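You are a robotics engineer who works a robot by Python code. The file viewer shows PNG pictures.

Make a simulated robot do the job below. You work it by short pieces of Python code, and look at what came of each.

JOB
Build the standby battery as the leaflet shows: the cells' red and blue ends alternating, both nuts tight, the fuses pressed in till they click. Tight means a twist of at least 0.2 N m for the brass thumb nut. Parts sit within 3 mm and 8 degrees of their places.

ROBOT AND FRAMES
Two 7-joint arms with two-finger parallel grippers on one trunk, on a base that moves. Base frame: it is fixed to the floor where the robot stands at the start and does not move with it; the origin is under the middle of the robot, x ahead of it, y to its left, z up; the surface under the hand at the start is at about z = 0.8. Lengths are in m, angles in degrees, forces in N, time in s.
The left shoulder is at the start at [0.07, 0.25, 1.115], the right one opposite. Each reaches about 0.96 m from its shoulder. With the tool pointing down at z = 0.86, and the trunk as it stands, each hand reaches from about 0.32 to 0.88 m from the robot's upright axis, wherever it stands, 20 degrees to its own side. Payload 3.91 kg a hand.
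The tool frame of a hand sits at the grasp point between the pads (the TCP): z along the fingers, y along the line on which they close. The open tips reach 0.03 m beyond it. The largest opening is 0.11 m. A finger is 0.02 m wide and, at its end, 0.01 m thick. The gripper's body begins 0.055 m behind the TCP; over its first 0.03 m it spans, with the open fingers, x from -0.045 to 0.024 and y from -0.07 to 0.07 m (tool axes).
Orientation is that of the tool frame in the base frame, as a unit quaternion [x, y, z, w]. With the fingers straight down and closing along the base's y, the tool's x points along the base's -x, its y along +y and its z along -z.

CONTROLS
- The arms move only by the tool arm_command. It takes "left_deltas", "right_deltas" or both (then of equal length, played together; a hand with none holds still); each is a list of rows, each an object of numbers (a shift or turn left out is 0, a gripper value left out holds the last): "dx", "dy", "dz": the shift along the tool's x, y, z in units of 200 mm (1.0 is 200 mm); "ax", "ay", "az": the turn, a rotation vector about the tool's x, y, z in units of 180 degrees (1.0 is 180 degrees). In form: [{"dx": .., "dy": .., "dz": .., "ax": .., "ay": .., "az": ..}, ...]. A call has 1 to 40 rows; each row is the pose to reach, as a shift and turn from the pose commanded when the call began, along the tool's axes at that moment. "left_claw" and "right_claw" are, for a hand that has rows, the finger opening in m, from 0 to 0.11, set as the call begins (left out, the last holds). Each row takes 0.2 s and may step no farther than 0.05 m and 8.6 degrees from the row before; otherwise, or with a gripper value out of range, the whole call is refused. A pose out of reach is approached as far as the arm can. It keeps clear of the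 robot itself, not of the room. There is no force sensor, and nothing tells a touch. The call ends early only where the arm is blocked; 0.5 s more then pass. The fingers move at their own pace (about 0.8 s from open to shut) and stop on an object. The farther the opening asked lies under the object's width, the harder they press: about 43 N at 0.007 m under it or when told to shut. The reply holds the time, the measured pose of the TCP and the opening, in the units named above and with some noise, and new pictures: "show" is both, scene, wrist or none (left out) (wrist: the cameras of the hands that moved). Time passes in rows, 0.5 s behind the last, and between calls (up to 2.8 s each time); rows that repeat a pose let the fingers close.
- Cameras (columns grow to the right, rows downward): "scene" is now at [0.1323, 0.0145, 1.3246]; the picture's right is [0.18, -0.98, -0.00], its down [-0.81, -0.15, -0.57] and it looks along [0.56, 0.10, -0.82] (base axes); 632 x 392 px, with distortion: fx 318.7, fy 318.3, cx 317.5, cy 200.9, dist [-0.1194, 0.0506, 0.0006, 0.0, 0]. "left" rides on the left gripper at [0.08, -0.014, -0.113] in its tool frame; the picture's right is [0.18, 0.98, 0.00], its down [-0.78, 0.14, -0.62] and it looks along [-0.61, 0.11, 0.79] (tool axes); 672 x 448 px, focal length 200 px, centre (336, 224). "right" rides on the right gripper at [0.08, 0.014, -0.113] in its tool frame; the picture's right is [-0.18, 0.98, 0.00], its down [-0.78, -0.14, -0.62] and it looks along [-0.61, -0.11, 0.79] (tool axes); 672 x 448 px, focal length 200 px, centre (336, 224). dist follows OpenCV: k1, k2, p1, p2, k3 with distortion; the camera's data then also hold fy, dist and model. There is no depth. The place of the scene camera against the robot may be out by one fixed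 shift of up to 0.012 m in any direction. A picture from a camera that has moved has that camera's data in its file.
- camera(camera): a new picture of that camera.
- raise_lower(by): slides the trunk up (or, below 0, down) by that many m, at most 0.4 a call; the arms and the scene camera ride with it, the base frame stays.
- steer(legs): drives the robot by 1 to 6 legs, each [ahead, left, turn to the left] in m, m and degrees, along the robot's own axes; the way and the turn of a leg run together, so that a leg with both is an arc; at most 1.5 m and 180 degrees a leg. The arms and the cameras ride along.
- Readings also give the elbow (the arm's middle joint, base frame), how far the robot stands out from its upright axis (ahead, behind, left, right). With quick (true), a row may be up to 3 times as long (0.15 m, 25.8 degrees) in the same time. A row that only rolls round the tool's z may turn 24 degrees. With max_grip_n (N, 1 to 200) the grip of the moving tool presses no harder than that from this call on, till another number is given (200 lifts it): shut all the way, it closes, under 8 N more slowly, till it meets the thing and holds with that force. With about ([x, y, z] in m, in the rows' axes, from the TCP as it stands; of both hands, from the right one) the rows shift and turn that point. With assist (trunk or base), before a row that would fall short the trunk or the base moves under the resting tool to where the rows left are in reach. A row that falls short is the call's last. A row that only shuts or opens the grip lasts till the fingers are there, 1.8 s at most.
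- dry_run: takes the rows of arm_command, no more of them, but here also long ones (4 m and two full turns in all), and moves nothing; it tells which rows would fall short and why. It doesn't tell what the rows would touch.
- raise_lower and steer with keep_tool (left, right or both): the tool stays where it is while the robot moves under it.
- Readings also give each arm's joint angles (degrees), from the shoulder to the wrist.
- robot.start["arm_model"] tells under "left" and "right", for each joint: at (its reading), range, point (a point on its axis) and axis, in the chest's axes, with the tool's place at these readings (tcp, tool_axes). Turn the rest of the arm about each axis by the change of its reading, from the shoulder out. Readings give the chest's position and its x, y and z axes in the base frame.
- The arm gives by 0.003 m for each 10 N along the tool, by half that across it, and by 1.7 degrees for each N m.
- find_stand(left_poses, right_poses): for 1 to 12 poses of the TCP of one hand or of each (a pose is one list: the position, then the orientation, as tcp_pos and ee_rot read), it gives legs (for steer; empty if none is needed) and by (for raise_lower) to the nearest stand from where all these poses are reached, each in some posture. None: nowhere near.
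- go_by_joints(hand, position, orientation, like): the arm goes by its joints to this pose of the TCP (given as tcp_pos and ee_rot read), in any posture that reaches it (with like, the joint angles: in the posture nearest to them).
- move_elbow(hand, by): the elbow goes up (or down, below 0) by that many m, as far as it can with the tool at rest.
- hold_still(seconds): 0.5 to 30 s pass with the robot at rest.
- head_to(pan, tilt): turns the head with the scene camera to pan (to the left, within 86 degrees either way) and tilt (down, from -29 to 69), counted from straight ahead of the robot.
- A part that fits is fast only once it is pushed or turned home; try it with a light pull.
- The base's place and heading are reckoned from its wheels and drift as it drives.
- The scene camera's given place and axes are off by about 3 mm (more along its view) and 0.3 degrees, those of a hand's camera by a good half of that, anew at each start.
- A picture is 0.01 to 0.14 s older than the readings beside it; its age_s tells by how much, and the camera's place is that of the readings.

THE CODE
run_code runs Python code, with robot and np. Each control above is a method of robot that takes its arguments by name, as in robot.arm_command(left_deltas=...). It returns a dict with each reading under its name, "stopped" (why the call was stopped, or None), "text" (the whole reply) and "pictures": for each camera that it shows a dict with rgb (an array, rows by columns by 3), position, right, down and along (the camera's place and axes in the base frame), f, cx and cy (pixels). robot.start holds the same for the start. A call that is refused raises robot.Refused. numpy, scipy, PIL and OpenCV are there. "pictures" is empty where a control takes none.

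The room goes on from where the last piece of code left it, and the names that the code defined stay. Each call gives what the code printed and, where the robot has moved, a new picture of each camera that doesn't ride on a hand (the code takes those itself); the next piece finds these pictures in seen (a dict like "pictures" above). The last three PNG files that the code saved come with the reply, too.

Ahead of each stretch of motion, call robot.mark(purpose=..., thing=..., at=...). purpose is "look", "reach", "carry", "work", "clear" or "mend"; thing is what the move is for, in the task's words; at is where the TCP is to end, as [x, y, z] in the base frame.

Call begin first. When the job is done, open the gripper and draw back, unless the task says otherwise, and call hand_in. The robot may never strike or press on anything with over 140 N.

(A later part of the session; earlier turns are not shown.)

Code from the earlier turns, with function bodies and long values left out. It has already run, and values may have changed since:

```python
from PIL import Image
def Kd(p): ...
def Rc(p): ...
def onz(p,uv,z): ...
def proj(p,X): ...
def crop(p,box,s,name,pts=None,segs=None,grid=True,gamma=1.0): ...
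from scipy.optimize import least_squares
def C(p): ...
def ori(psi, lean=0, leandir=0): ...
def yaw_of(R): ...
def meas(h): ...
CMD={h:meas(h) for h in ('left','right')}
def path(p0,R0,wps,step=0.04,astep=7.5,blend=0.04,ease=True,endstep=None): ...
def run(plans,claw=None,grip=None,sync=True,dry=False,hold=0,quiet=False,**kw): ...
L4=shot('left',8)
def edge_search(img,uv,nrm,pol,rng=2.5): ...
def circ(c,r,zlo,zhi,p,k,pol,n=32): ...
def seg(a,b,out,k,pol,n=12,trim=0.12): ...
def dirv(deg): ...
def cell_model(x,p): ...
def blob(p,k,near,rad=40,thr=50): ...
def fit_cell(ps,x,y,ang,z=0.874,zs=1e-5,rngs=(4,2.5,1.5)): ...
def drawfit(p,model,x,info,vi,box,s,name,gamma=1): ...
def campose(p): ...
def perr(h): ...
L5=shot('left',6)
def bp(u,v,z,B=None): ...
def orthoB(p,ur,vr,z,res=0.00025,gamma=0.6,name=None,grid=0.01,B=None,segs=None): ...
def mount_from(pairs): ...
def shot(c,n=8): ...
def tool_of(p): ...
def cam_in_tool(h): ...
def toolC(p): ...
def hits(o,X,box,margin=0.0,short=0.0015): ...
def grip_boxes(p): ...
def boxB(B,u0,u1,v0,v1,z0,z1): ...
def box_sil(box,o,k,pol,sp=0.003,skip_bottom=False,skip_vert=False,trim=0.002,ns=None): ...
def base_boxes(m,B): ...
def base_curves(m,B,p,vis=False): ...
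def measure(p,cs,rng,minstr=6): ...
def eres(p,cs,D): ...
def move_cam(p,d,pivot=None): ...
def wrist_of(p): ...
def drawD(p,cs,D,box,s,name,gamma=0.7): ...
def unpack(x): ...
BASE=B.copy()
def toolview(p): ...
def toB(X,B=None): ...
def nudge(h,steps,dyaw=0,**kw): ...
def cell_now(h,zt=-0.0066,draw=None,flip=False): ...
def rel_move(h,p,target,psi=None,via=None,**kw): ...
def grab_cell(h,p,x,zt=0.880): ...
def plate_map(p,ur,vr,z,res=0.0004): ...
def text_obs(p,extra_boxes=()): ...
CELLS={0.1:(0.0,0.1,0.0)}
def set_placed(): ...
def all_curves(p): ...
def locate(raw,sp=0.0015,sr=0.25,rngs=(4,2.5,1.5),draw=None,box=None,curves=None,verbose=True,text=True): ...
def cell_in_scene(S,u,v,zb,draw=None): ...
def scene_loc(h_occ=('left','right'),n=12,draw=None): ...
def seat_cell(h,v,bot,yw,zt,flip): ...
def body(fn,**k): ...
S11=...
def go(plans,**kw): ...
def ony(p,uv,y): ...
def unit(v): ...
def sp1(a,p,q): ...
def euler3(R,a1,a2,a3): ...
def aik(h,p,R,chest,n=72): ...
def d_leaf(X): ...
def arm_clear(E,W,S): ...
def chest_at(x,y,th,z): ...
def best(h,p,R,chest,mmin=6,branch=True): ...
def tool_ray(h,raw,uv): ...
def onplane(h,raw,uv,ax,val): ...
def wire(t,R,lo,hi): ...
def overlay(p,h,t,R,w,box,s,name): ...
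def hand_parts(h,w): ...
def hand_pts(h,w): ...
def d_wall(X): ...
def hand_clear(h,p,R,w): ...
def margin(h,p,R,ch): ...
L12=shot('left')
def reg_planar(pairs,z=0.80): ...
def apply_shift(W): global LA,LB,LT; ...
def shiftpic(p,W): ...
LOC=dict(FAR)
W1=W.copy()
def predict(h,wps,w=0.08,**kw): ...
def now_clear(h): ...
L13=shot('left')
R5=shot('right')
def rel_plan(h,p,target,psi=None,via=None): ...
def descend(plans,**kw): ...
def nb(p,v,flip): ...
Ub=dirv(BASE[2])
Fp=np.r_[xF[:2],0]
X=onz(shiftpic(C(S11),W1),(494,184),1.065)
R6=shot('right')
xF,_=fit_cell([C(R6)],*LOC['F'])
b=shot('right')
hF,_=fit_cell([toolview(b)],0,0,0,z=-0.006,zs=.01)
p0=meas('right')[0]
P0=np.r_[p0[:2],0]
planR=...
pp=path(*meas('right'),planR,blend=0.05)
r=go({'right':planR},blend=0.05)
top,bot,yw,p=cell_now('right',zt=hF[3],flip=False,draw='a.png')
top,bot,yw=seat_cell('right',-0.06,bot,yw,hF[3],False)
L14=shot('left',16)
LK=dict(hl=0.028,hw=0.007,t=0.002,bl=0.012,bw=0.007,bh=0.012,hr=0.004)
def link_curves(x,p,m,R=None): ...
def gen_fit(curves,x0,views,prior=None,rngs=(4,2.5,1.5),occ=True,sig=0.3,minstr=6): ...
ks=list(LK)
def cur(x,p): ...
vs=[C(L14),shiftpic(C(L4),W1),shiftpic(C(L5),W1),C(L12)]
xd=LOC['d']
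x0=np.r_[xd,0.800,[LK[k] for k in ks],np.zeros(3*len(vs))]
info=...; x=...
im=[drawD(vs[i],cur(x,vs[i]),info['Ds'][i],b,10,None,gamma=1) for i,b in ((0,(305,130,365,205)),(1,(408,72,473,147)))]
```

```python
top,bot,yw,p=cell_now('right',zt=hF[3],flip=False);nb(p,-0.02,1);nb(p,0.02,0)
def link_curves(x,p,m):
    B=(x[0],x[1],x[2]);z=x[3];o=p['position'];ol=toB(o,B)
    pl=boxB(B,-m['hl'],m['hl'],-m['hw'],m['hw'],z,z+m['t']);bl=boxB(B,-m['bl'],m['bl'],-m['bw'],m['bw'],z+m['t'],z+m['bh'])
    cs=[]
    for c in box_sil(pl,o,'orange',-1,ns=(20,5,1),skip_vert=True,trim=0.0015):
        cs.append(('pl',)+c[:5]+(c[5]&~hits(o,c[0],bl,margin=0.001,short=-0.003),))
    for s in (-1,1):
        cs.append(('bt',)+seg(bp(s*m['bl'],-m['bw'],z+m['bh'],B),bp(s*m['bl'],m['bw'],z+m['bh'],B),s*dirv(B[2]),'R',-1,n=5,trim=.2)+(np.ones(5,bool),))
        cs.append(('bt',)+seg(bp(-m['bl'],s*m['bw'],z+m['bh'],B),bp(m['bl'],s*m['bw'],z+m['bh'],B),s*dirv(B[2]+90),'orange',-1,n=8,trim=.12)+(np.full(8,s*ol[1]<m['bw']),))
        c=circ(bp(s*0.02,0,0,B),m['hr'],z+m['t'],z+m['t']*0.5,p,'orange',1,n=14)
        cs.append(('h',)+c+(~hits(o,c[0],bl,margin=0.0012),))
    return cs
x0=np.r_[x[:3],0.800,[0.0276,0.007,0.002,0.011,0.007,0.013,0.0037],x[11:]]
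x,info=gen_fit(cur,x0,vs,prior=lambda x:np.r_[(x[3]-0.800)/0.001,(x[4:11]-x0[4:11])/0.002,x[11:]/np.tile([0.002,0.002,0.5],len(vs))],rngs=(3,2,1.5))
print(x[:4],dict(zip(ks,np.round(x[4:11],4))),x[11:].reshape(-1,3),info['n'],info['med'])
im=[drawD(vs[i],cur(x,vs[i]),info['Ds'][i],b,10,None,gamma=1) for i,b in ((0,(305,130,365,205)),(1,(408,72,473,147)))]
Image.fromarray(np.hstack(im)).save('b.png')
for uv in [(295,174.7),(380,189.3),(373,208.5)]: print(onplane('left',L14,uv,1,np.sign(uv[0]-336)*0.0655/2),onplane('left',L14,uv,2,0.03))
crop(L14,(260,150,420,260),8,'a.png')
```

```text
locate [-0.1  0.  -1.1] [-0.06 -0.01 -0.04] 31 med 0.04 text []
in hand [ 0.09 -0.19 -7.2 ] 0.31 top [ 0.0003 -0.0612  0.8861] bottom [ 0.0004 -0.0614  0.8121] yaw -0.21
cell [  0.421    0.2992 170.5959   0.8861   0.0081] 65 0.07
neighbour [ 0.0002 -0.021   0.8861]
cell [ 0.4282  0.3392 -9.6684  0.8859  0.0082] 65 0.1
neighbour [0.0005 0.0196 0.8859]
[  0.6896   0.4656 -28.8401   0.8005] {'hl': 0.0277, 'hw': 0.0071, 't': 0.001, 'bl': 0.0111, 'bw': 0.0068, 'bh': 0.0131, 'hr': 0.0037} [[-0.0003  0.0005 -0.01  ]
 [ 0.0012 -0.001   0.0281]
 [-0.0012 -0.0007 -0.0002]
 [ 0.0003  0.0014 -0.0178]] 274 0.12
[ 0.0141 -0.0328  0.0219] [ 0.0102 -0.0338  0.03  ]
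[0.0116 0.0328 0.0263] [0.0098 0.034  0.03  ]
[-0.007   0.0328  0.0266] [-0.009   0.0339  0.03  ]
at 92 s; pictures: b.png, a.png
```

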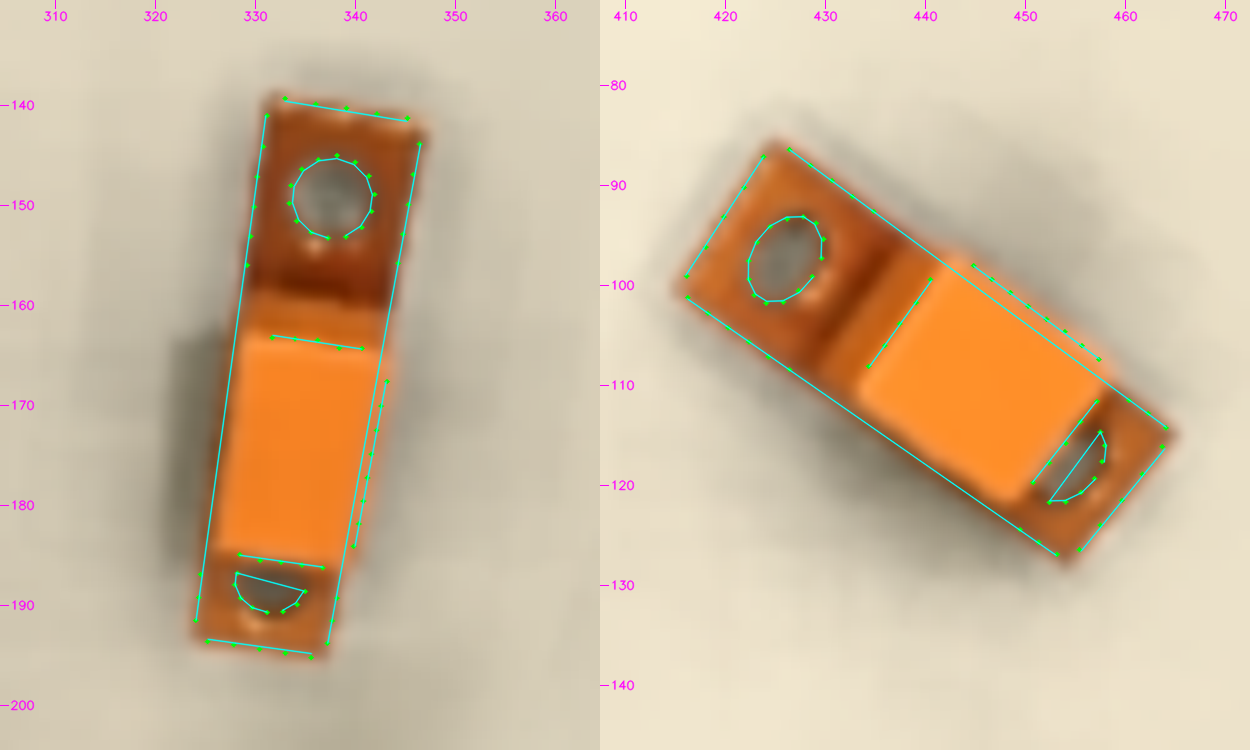

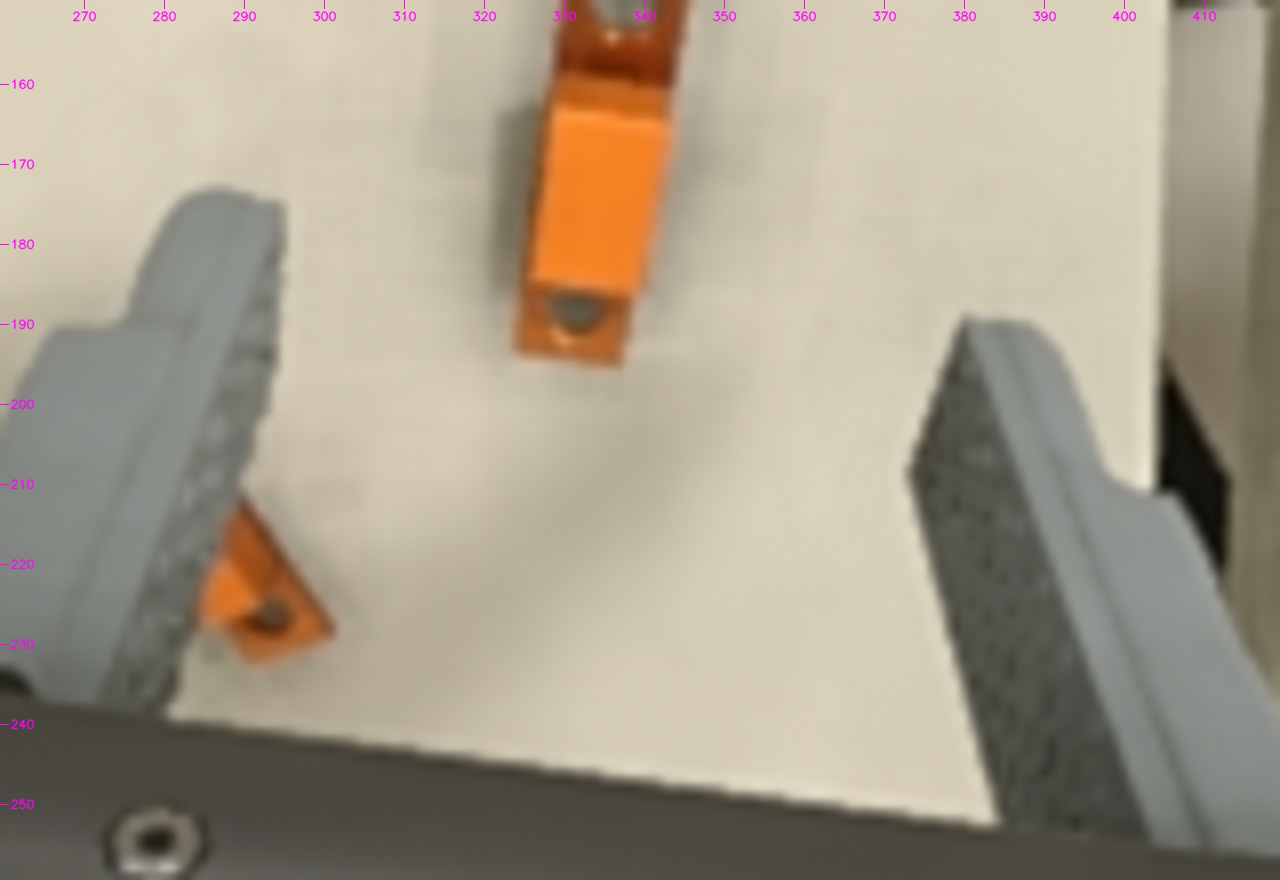

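```python
LK.update(hl=0.0277,hw=0.0071,t=0.0015,bl=0.011,bw=0.0069,bh=0.013,hr=0.0037)
ZT=0.8003
def fit_link(ps,x0,z=ZT,zs=0.0005,rngs=(6,3,1.5),draw=None,box=None):
    x,info=gen_fit(lambda x,p:link_curves(x,p,LK),np.r_[x0[:3],z],ps,prior=lambda x:[(x[3]-z)/zs],rngs=rngs)
    print('link',x,info['n'],info['med'])
    if draw:
        c=proj(ps[0],[x[0],x[1],x[3]]).round();drawD(ps[0],link_curves(x,ps[0],LK),info['Ds'][0],(c[0]-55,c[1]-55,c[0]+55,c[1]+55),7,draw,gamma=1)
    return x
xd=fit_link([C(L14)],LOC['d'],draw='a.png')
LOC['g']=fit_link([C(R6)],LOC['g'],draw='b.png')[:3];LOC['f']=fit_link([C(R5)],LOC['f'],draw='c.png')[:3]
LOC['c']=fit_link([C(L13)],LOC['c'])[:3];LOC['b']=fit_link([C(L12)],LOC['b'])[:3];LOC['a']=fit_link([C(L12)],LOC['a'])[:3]
xg=LOC['g'];p0=meas('right')[0]
planR=[((p0[0],p0[1],0.99),meas('right')[1]),((0.56,0.17,1.15),None),((xg[0]-0.03,xg[1]+0.03,1.16),None),((xg[0],xg[1],1.05),ori(xg[2])),((xg[0],xg[1],0.868),None)]
predict('right',planR+[((xg[0],xg[1],0.833),None)],w=0.066,blend=0.05)
```

```text
link [  0.6891   0.4662 -28.8532   0.8009] 69 0.12
link [ 0.7951 -0.0335  0.9224  0.8   ] 68 0.12
link [ 0.8477  0.1382 76.1625  0.8009] 78 0.16
link [0.7177 0.3931 3.0971 0.8003] 73 0.15
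link [  0.6534   0.2256 -60.1626   0.8001] 77 0.22
link [0.5537 0.2031 9.3801 0.7999] 77 0.15
[0.414 0.26  0.915] [  69.   -1. -119.  108. -120.   72.   55.] 0 [0.65 0.   1.23] arm 99 hand (133, 448)
[0.415 0.26  0.954] [  72.   -1. -116.  112. -117.   75.   56.] 0 [0.66 0.   1.25] arm 121 hand (147, 448)
[0.424 0.254 0.99 ] [  76.    1. -113.  116. -114.   77.   55.] 0 [ 0.67 -0.01  1.28] arm 145 hand (153, 438)
[0.443 0.242 1.021] [  80.    4. -111.  119. -110.   77.   47.] 0 [ 0.68 -0.03  1.3 ] arm 171 hand (148, 415)
[0.467 0.228 1.048] [  84.    8. -110.  122. -107.   76.   38.] 0 [ 0.69 -0.05  1.33] arm 190 hand (136, 387)
[0.491 0.213 1.074] [  87.   12. -108.  123. -103.   76.   28.] 0 [ 0.7  -0.08  1.36] arm 209 hand (125, 360)
[0.515 0.198 1.1  ] [  90.   17. -106.  125.  -99.   77.   18.] 0 [ 0.7  -0.11  1.38] arm 218 hand (114, 334)
[0.539 0.183 1.126] [  93.   21. -105.  125.  -95.   77.    7.] 0 [ 0.7  -0.14  1.4 ] arm 231 hand (103, 308)
[0.567 0.163 1.144] [  95.   26. -104.  125.  -93.   78.   -5.] 0 [ 0.69 -0.18  1.41] arm 237 hand (86, 279)
[0.596 0.14  1.152] [  96.   31. -104.  124.  -91.   78.  -18.] 0 [ 0.69 -0.21  1.42] arm 234 hand (68, 249)
[0.625 0.115 1.153] [  97.   36. -104.  123.  -91.   78.  -31.] 0 [ 0.68 -0.24  1.42] arm 230 hand (58, 218)
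[0.655 0.09  1.155] [  97.   41. -105.  121.  -91.   79.  -43.] 0 [ 0.67 -0.27  1.42] arm 230 hand (60, 189)
[0.684 0.065 1.156] [  98.   44. -105.  119.  -90.   79.  -56.] 0 [ 0.66 -0.3   1.42] arm 233 hand (61, 156)
[0.713 0.04  1.157] [  98.   48. -105.  116.  -89.   79.  -68.] 0 [ 0.64 -0.32  1.42] arm 240 hand (75, 123)
[0.743 0.015 1.157] [  98.   50. -105.  112.  -89.   79.  -81.] 0 [ 0.64 -0.33  1.41] arm 248 hand (100, 90)
[ 0.767 -0.006  1.139] [  96.   52. -106.  108.  -90.   78.  -93.] 0 [ 0.63 -0.34  1.41] arm 242 hand (118, 63)
[ 0.78  -0.018  1.106] [  93.   52. -108.  105.  -92.   75. -103.] 0 [ 0.63 -0.34  1.39] arm 220 hand (130, 48)
[ 0.789 -0.027  1.069] [  90.   52. -109.  103.  -94.   71. -111.] 0 [ 0.63 -0.34  1.38] arm 196 hand (117, 37)
[ 0.794 -0.032  1.031] [  87.   51. -111.  100.  -96.   68. -115.] 0 [ 0.63 -0.34  1.36] arm 171 hand (86, 31)
[ 0.795 -0.034  0.993] [  84.   49. -112.   97.  -98.   64. -116.] 0 [ 0.64 -0.33  1.35] arm 147 hand (59, 30)
[ 0.795 -0.034  0.954] [  80.   47. -113.   93.  -99.   61. -116.] 0 [ 0.64 -0.32  1.33] arm 126 hand (49, 30)
[ 0.795 -0.034  0.916] [  77.   45. -113.   90. -101.   57. -116.] 0 [ 0.64 -0.31  1.31] arm 109 hand (50, 30)
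[ 0.795 -0.034  0.877] [  73.   43. -114.   85. -102.   54. -117.] 0 [ 0.65 -0.29  1.29] arm 97 hand (66, 30)
[ 0.795 -0.034  0.846] [  70.   41. -114.   81. -102.   52. -118.] 0 [ 0.65 -0.28  1.27] arm 89 hand (81, 30)
[ 0.795 -0.034  0.833] [  69.   40. -114.   79. -102.   51. -119.] 0 [ 0.65 -0.28  1.26] arm 83 hand (88, 30)
at 92 s; pictures: a.png, b.png, c.png
```

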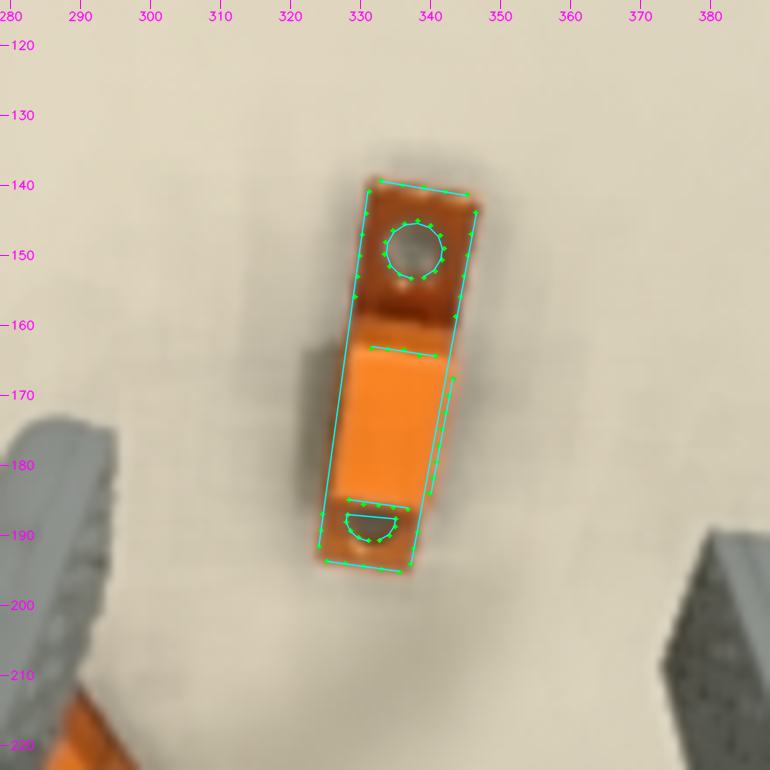

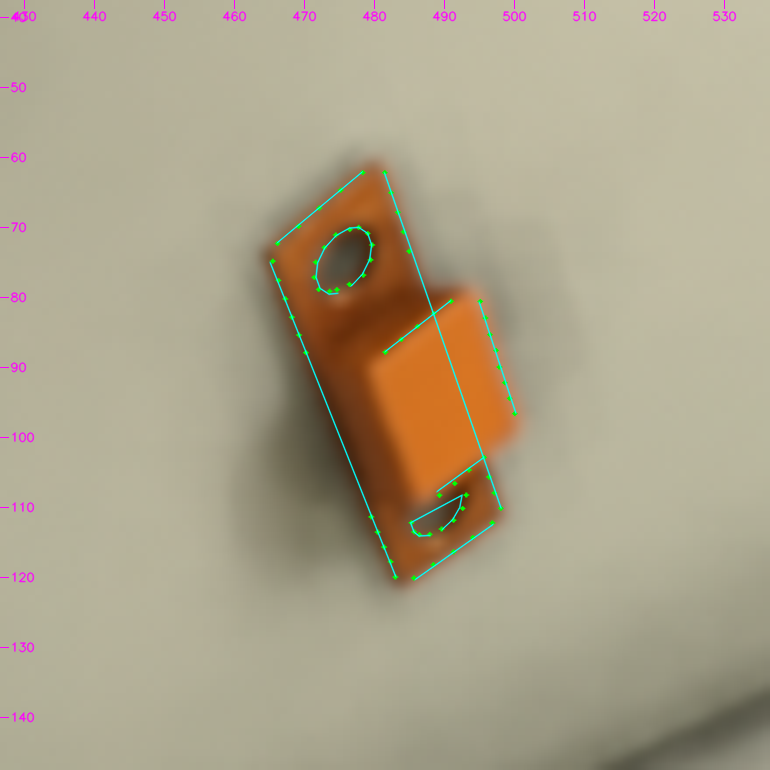

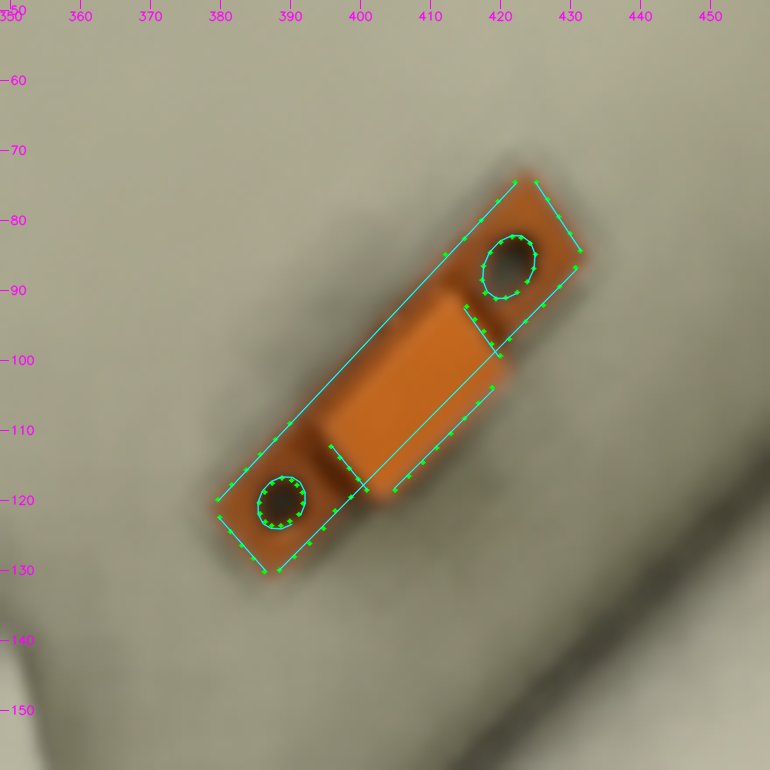

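```python
CELLS[-0.06]=(0,-0.06,0);set_placed()
robot.mark(purpose='clear',thing='sixth cell',at=list(bp(0,-0.06,0.99)))
r=run({'right':[]},claw={'right':0.064},sync=False,quiet=True)
robot.mark(purpose='reach',thing='first and second links',at=[xd[0],xd[1],0.833])
L14=shot('left');xd=fit_link([C(L14)],xd)
e0=meas('left')[0]-CMD['left'][0]
r=go({'left':dict(wps=rel_plan('left',C(L14),(xd[0],xd[1],xd[3]+0.0325),xd[2],0.5),step=0.015),'right':planR},claw={'left':0.034},sync=['right'],blend=0.05)
print(meas('left')[0]-CMD['left'][0]-e0);now_clear('right')
L15=shot('left');R7=shot('right')
xt=fit_link([toolview(L15)|{'gb':[]}],(0,0,90),z=-0.0325,zs=0.005,draw='a.png')
xg=fit_link([C(R7)],LOC['g'],zs=0.001,draw='b.png')
```

```text
["right joints allow a turn about the tool's z of: [160.0, -240.0]"]
link [  0.6892   0.4662 -28.8789   0.8008] 69 0.12
left [0.69, 0.4646, 0.8328] yaw -28.96 z [ 0.0024  0.0014 -1.    ] w 0.0336 q [57.6, 32.3, -92.8, 75.0, 66.7, -64.1, 4.5] elb [0.3967, 0.6296, 1.1933]
right [0.7944, -0.0359, 0.8685] yaw 0.80 z [-0.004 -0.    -1.   ] w 0.0645 q [73.2, 43.0, -115.0, 85.7, -101.9, 53.4, -116.1] elb [0.6463, -0.2919, 1.2835]
t 99.0 base [0.1644, 0.1035, 15.5] chest [0.171, 0.1036, 1.3809]
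  err mm [ 2.55  0.14 -0.71] deg [ 0.08 -0.14 -0.13] 24 rows
  err mm [-0.7 -2.4  0.5] deg [-0.    0.23 -0.12] 24 rows
["left joints allow a turn about the tool's z of: [180.0, -220.0]", "right joints allow a turn about the tool's z of: [290.0, -50.0]"]
[ 0.0025 -0.0009 -0.0012]
right arm 93 hand (71, 29)
link [ 0.0004  0.0029 90.3759 -0.0314] 63 0.16
link [ 0.7961 -0.0324  0.6798  0.8004] 67 0.17
at 99 s; pictures: scene, a.png, b.png
```

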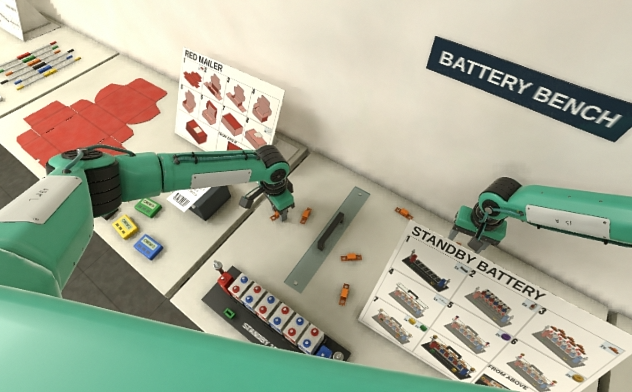

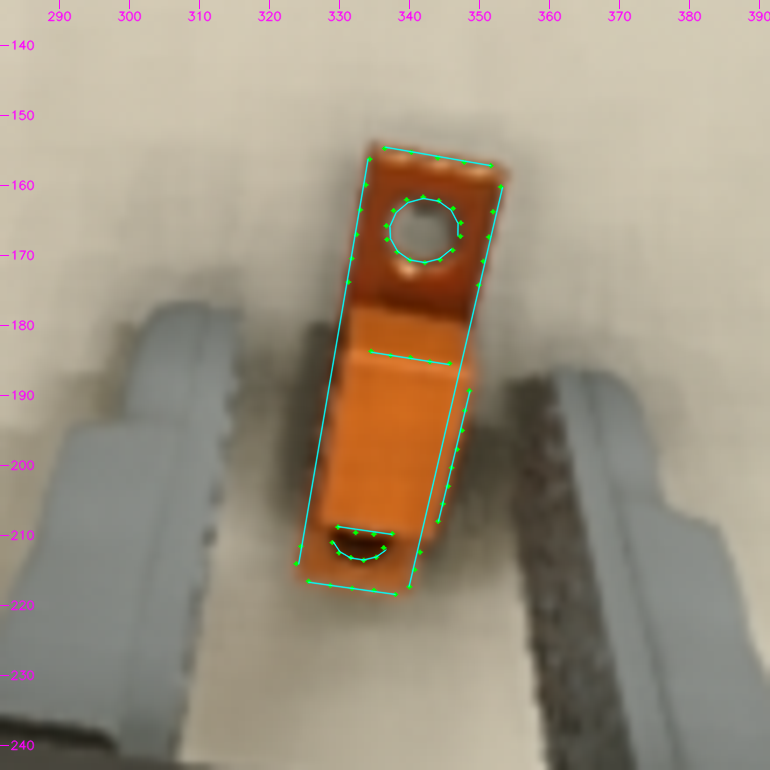

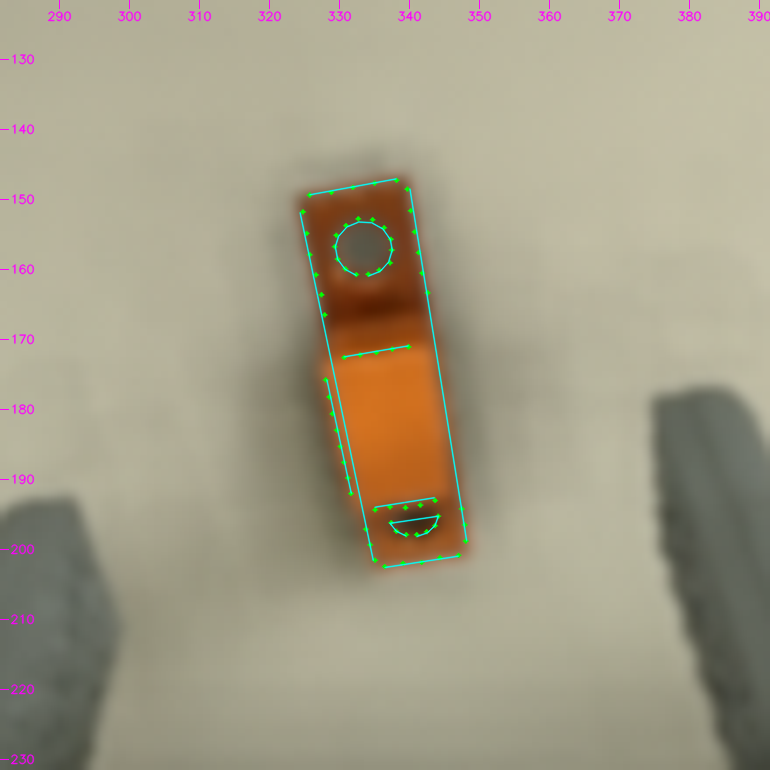

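```python
descend({'left':[],'right':rel_plan('right',C(R7),(xg[0],xg[1],xg[3]+0.0325),xg[2],0.5)},claw={'left':0.008,'right':0.034},step=0.015)
R8=shot('right');xt=fit_link([toolview(R8)|{'gb':[]}],(0,0,90),z=-0.0325,zs=0.005)
assert abs(xt[0])<0.006 and abs(xt[1])<0.004
r=run({'right':[]},claw={'right':0.008},sync=False,quiet=True);print(r['left_width'],r['right_width'])
def finger_boxes(w):
    return [(np.array([s*(w/2+0.0075),0,0.01]),np.eye(3),[0.0072,0.0102,0.04]) for s in (-1,1)]
def link_in_hand(raw,draw=None):
    return fit_link([toolview(raw)|{'gb':finger_boxes(raw['w'])}],(0,0,90),z=-0.032,zs=0.003,draw=draw)
a=shot('left',12);b=shot('right',12)
hl=link_in_hand(a,'a.png');hr=link_in_hand(b,'b.png')
```

```text
left [0.69, 0.4645, 0.833] yaw -28.96 z [ 0.  0. -1.] w 0.013 q [57.6, 32.3, -92.8, 75.0, 66.8, -64.2, 4.4] elb [0.3967, 0.6296, 1.1933]
right [0.7954, -0.0318, 0.8329] yaw 0.92 z [-0.008  -0.0001 -1.    ] w 0.0344 q [69.7, 40.1, -114.9, 80.6, -102.0, 50.8, -117.3] elb [0.6471, -0.2774, 1.2641]
t 100.3 base [0.1644, 0.1035, 15.5] chest [0.1711, 0.1037, 1.3809]
  err mm [ 2.55  0.04 -0.51] deg [ 0.    0.   -0.13] 4 rows
  err mm [-0.84 -0.69  0.29] deg [-0.    0.46  0.09] 4 rows
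["left joints allow a turn about the tool's z of: [180.0, -220.0]", "right joints allow a turn about the tool's z of: [300.0, -50.0]"]
link [-0.0022  0.0002 89.9738 -0.0316] 60 0.21
["right joints allow a turn about the tool's z of: [300.0, -50.0]"]
0.013 0.013
link [-0.0001  0.0024 90.0082 -0.0319] 49 0.2
link [-0.0002 -0.0003 89.8719 -0.0339] 43 0.19
at 101 s; pictures: scene, a.png, b.png
```

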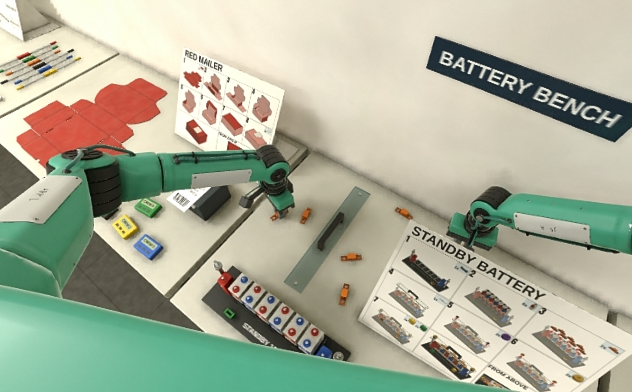

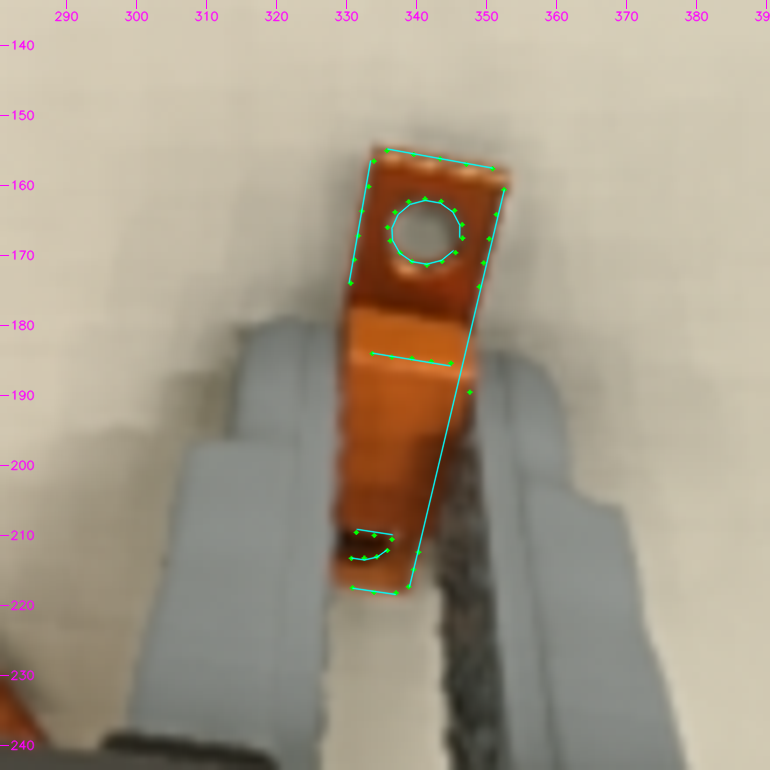

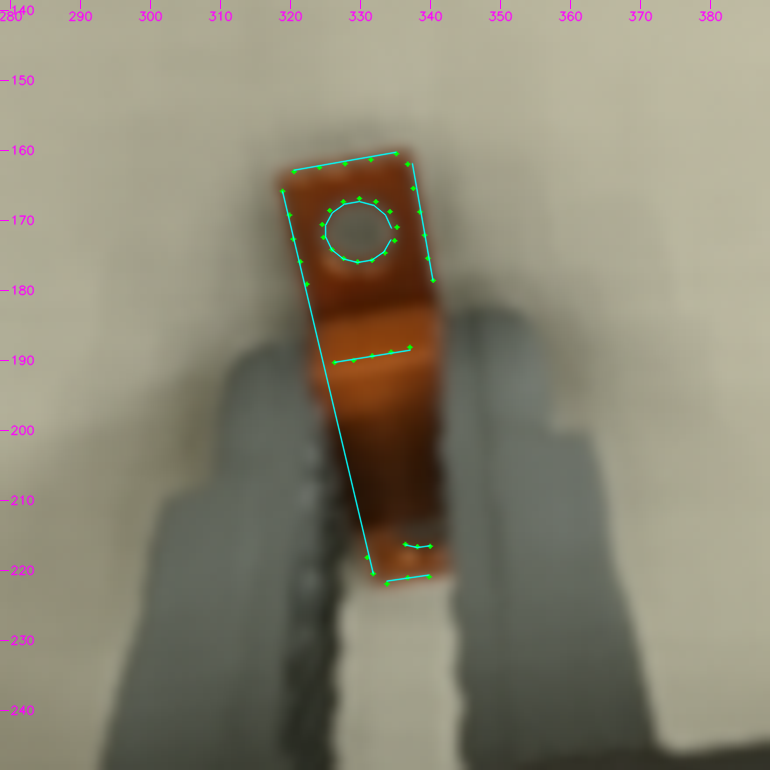

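```python
HL={'left':fit_link([toolview(a)|{'gb':finger_boxes(0.013)}],(0,0.0024,90),z=-0.0317,zs=0.0003),'right':fit_link([toolview(b)|{'gb':finger_boxes(0.013)}],(0,0,90),z=-0.0322,zs=0.0003)}
SLOT={i+1:(-0.014 if i%2==0 else 0.014,0.12-0.04*i) for i in range(7)}
CV=[0.1,0.06,0.02,-0.02,-0.06,-0.1]
COFF=np.array([[-0.0002,0.0002],[0.0002,0.0001],[0.0005,0.0002],[0.0003,-0.0003],[0.0003,-0.0005],[0.0008,0.]])
LINKS=[]
ZC=0.8857
def link_boxes():
    out=[]
    for s in LINKS:
        u,v=SLOT[s];out+=[boxB(BASE,u-.008,u+.008,v-.029,v+.029,ZC,ZC+.004),boxB(BASE,u-.008,u+.008,v-.012,v+.012,ZC,ZC+.016)]
    return out
def post_boxes():
    return [boxB(BASE,u-.003,u+.003,v-.003,v+.003,ZC,0.896) for u in(-.014,.014) for v in CV]
def collar_curves(p,off,vis=False):
    cs=[]
    for i,v in enumerate(CV):
        for u in (-0.014,0.014):
            red=(i%2==0)==(u<0);c=circ(bp(u+off[i,0],v+off[i,1],0),0.00805,ZC,ZC+.002,p,'G' if red else 'R',1,n=20);cs.append(('col',)+c+(np.ones(20,bool),))
    if vis:
        gb=grip_boxes(p)+link_boxes();pb=post_boxes();out=[]
        for c in cs:
            ok=c[6].copy()
            for b_ in gb: ok&=~hits(p['position'],c[1],b_,margin=0.001,short=-0.001)
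            for b_ in pb: ok&=~hits(p['position'],c[1],b_,margin=0.0008)
            Xc=(c[1]-p['position'])@Rc(p);ok&=(Xc[:,2]>0.03)&(np.hypot(Xc[:,0],Xc[:,1])<2.0*Xc[:,2])
            out.append(c[:6]+(ok,))
        return out
    return cs
def locate2(raw,sp=0.0015,sr=0.25,rngs=(4,2.5,1.5),draw=None,box=None,so=0.0003,s=4):
    p0=C(raw);pv=wrist_of(p0);x=np.zeros(18)
    for rng in rngs:
        p=move_cam(p0,x[:6],pv);cs=all_curves(p)
        lb=link_boxes();cs=[c[:6]+(c[6]&~np.any([hits(p['position'],c[1],b_,margin=0.002) for b_ in lb]+[np.zeros(len(c[1]),bool)],0),) for c in cs]
        D=measure(p,cs,rng);To=text_obs(p,lb);cc=collar_curves(p,COFF+x[6:].reshape(6,2),True);Dc=measure(p,cc,rng,minstr=10)
        def f(x):
            q=move_cam(p0,x[:6],pv)
            return np.r_[eres(q,cs,D)/0.6,eres(q,collar_curves(q,COFF+x[6:].reshape(6,2)),Dc)/0.3,np.ravel([(proj(q,X)-uv)/0.25 for X,uv in To]),x[:3]/sp,x[3:6]/np.radians(sr),x[6:]/so]
        x=least_squares(f,x,loss='soft_l1',x_scale=[1e-3]*18,max_nfev=12).x
    p=move_cam(p0,x[:6],pv);off=COFF+x[6:].reshape(6,2);cc=collar_curves(p,off);e=eres(p,cs,D);ec=eres(p,cc,Dc)
    print('locate',np.round(x[:3]*1000,1),np.round(np.degrees(x[3:6]),2),len(e),np.round(np.median(np.abs(e)),2) if len(e) else '',len(ec),np.round(np.median(np.abs(ec)),2) if len(ec) else '','text',len(To),'cells',np.round(off.T*1000,1).tolist())
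    if draw: drawD(p,cs+cc,D+[(d[0]+len(cs),)+d[1:] for d in Dc],box or (230,20,470,250),s,draw,gamma=0.8)
    return p,off
def slot_target(s,off):
    u,v=SLOT[s];o=[off[i] if 0<=i<6 else np.zeros(2) for i in (s-2,s-1)];m=np.mean(o,0)
    return u+m[0],v+m[1],np.degrees(-(o[0][0]-o[1][0])/0.04)
def link_now(h,s,draw='a.png',refit=True):
    raw=shot(h,12);x=HL[h];raw['held']=[([x[1],x[0],-x[3]-0.001],[0.0285,0.0075,0.002]),([x[1],x[0],-x[3]-0.007],[0.012,0.0075,0.007])]
    p,off=locate2(raw,draw=draw,s=5)
    if refit:
        x2,info=gen_fit(lambda x,p:[c for c in link_curves(x,p,LK) if c[0]=='bt'][2:3]+[c for c in link_curves(x,p,LK) if c[0]=='bt'][0:1],x,[toolview(raw)|{'gb':finger_boxes(raw['w'])}],prior=lambda y:(y-x)/[1e-4,3e-3,0.1,1e-4],rngs=(2,1.5))
        print('block edge in hand, shift mm',np.round((x2-x)[1]*1000,2),info['n'])
    t,R=toolC(p);c=toB(t+(R*ori(-90).inv()).apply([x[0],x[1],x[3]]));yaw=(yaw_of(R)+x[2]-BASE[2]+90)%180-90
    tu,tv,ty=slot_target(s,off);d=np.array([tu-c[0],tv-c[1],ZC+0.002-c[2]])
    print('link at',c,'to go mm',np.round(d*1000,2),'yaw',round(ty-yaw,2),'tool z',R.as_matrix()[:,2])
    return d,ty-yaw,p,off
def hover_link(h,s,z=0.9025): 
    x=HL[h];return bp(SLOT[s][0]-x[0],SLOT[s][1]-x[1],z-x[3])
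robot.mark(purpose='carry',thing='first link',at=list(hover_link('left',1,0.888)))
p0=meas('left')[0];p1=meas('right')[0];hv=hover_link('left',1)
planL=[((p0[0],p0[1],0.87),meas('left')[1]),((0.56,0.44,0.975),None),((hv[0],hv[1],0.975),ori(BASE[2]-90)),(hv,None)]
planR=[((p1[0],p1[1],1.06),meas('right')[1]),((0.77,0.0,1.15),None),((0.66,0.10,1.155),ori(-50))]
print(min(hand_clear('right',a_,b_,.013) for a_,b_ in path(*meas('right'),planR)))
r=go({'left':planL,'right':planR},blend=0.04)
d,dy,p,off=link_now('left',1)
```

```text
link [-0.0001  0.0024 89.9977 -0.0317] 49 0.2
link [-0.      0.0002 89.9055 -0.0329] 43 0.24
(50, 29)
left [0.4297, 0.4361, 0.9341] yaw -99.49 z [ 0.0041 -0.0018 -1.    ] w 0.013 q [62.0, 59.4, -107.9, 128.8, 49.9, -68.8, -35.2] elb [0.2613, 0.7356, 1.2692]
right [0.6596, 0.1022, 1.1539] yaw -50.06 z [ 0.0011 -0.0071 -1.    ] w 0.013 q [97.9, 38.4, -104.8, 119.9, -89.6, 78.7, -34.1] elb [0.6743, -0.2614, 1.421]
t 104.8 base [0.1644, 0.1035, 15.5] chest [0.1715, 0.1037, 1.3793]
  err mm [-0.7  -2.09 -0.14] deg [-0.1  -0.24  0.14] 14 rows
  err mm [-0.4  2.2 -1.1] deg [-0.41 -0.06 -0.05] 14 rows
["left joints allow a turn about the tool's z of: [150.0, -220.0]", "right joints allow a turn about the tool's z of: [200.0, -130.0]"]
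locate [ 0.7 -1.2 -1.2] [0.02 0.03 0.02] 77 0.16 2 0.05 text 0 cells [[-0.3, 0.2, 0.5, 0.3, 0.3, 0.8], [0.1, 0.1, 0.2, -0.3, -0.5, 0.0]]
block edge in hand, shift mm 0.18 5
link at [-0.0137  0.1174  0.9016] to go mm [ -0.43   2.62 -13.91] yaw -0.56 tool z [ 0.0036  0.0006 -1.    ]
at 105 s; pictures: scene, a.png
```

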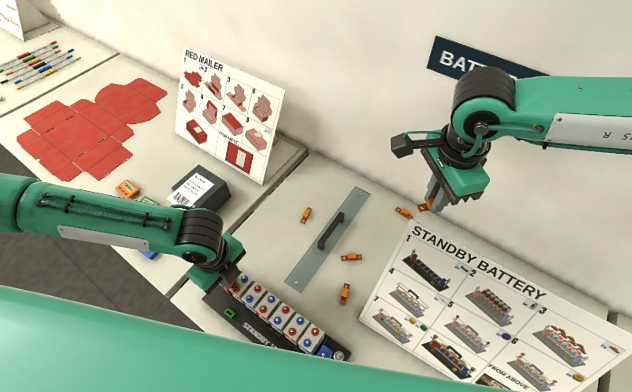

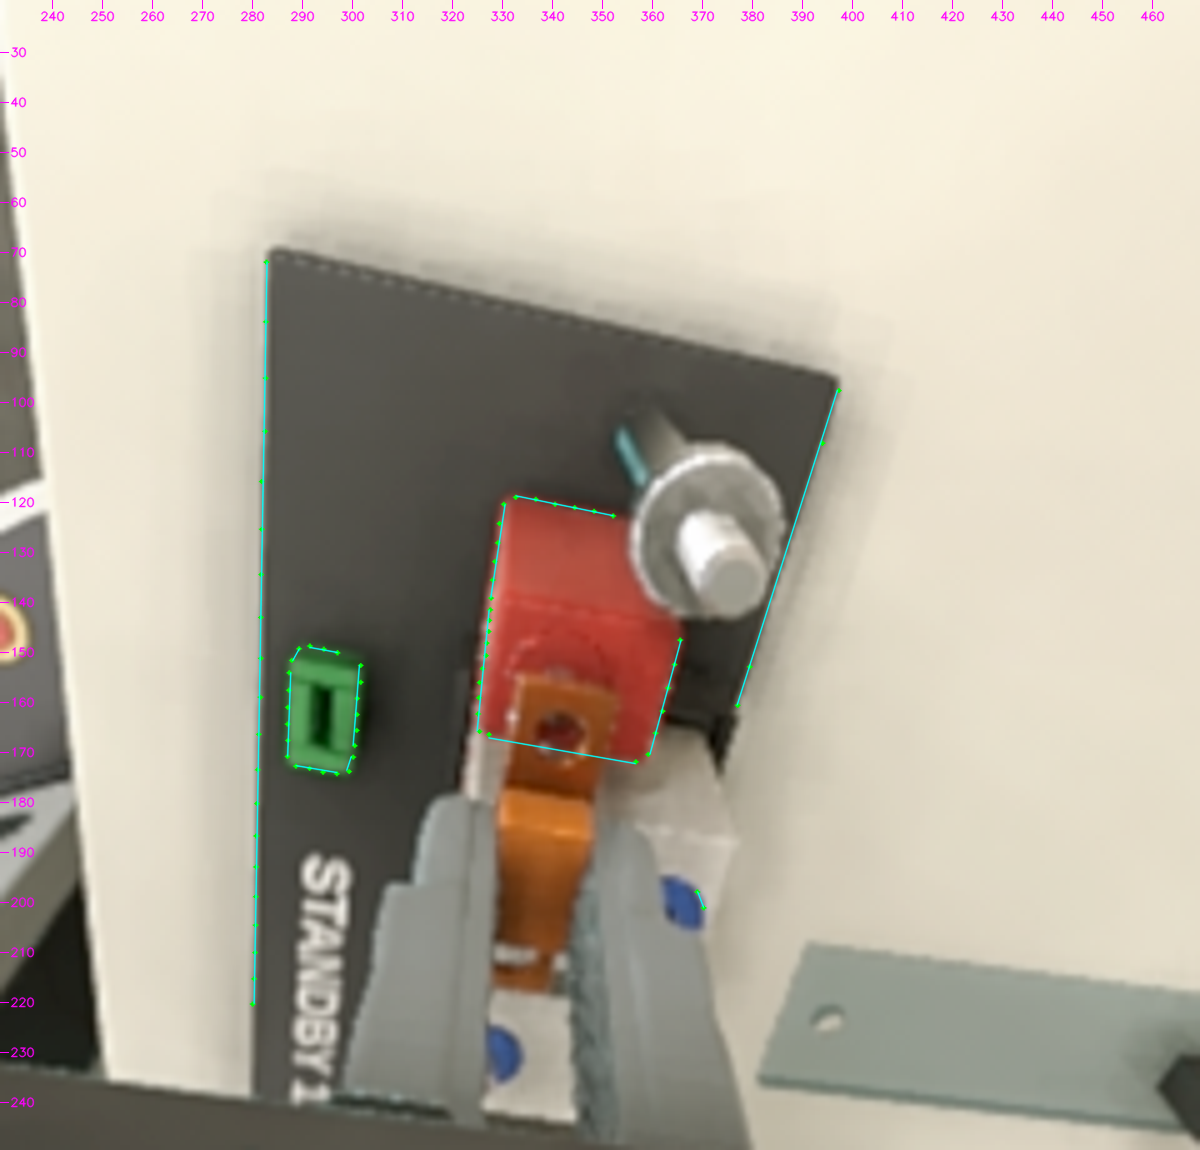

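```python
r=nudge('left',[(d[0],d[1],-0.0045)],dyaw=dy)
d,dy,p,off=link_now('left',1)
```

```text
left [0.4304, 0.4398, 0.9298] yaw -100.07 z [ 0.  0. -1.] w 0.013 q [61.9, 59.7, -108.1, 128.2, 49.9, -68.1, -36.3] elb [0.2628, 0.7341, 1.2721]
t 105.3 base [0.1644, 0.1035, 15.5] chest [0.1714, 0.1039, 1.3793]
  err mm [-0.02 -1.05  0.06] deg [0.   0.   0.13] 1 rows
["left joints allow a turn about the tool's z of: [150.0, -220.0]"]
locate [ 0.6 -2.1  0.1] [ 0.03 -0.12  0.07] 77 0.21 0  text 0 cells [[-0.2, 0.2, 0.5, 0.3, 0.3, 0.8], [0.2, 0.1, 0.2, -0.3, -0.5, 0.0]]
block edge in hand, shift mm 0.18 5
link at [-0.014   0.1201  0.8984] to go mm [ -0.12   0.01 -10.7 ] yaw 0.05 tool z [ 0.0013 -0.0004 -1.    ]
at 105 s; pictures: scene, a.png
```

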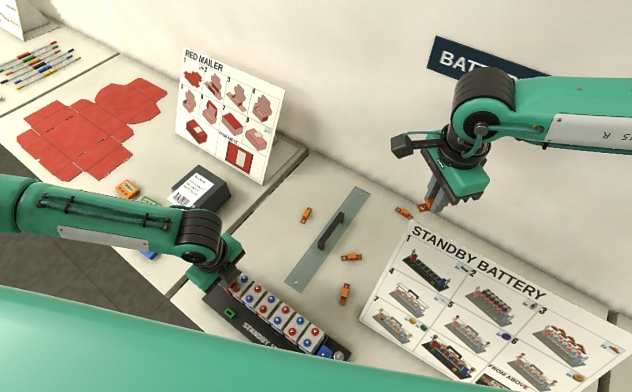

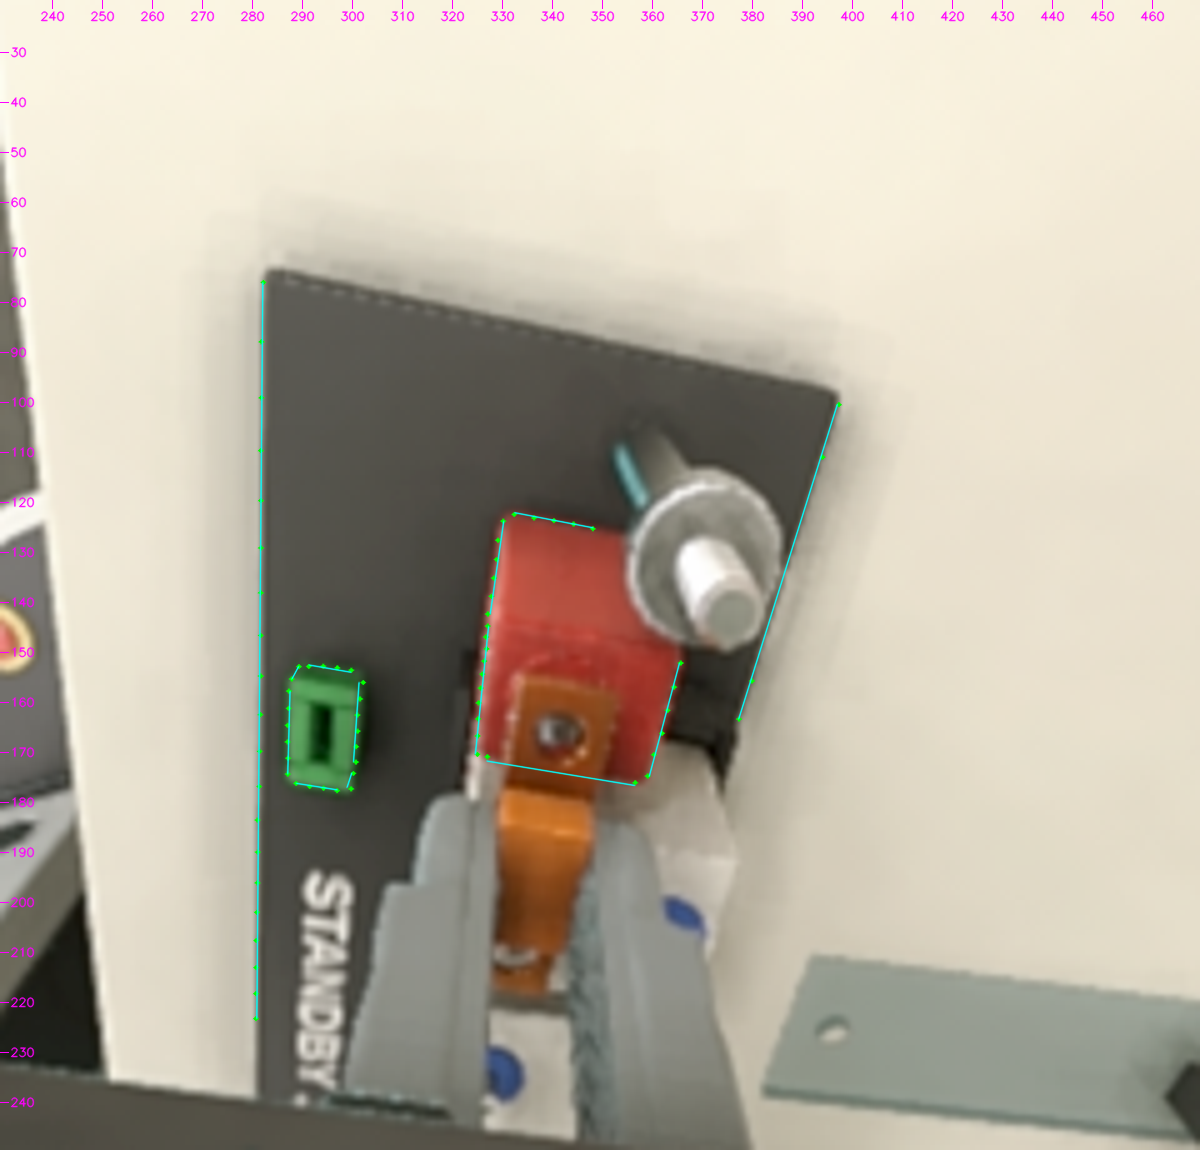

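```python
r=nudge('left',[(d[0],d[1],d[2]-0.0008)],step=0.006)
d,dy,p,off=link_now('left',1)
crop(p,(300,130,390,250),9,'b.png')
```

```text
left [0.4294, 0.4404, 0.9222] yaw -100.07 z [ 0.0028 -0.0002 -1.    ] w 0.013 q [61.0, 59.2, -108.3, 127.1, 49.1, -67.3, -36.3] elb [0.2627, 0.7363, 1.2672]
t 106.4 base [0.1644, 0.1035, 15.5] chest [0.169, 0.1021, 1.3783]
  err mm [-0.9  -0.47  3.95] deg [-0.01 -0.16  0.13] 4 rows
["left joints allow a turn about the tool's z of: [150.0, -220.0]"]
locate [ 0.3  0.4 -1.2] [0.05 0.05 0.14] 71 0.21 0  text 0 cells [[-0.2, 0.2, 0.5, 0.3, 0.3, 0.8], [0.2, 0.1, 0.2, -0.3, -0.5, 0.0]]
block edge in hand, shift mm 0.12 9
link at [-0.0147  0.1209  0.8894] to go mm [ 0.55 -0.76 -1.75] yaw 0.04 tool z [ 0.0008  0.     -1.    ]
at 106 s; pictures: scene, a.png, b.png
```

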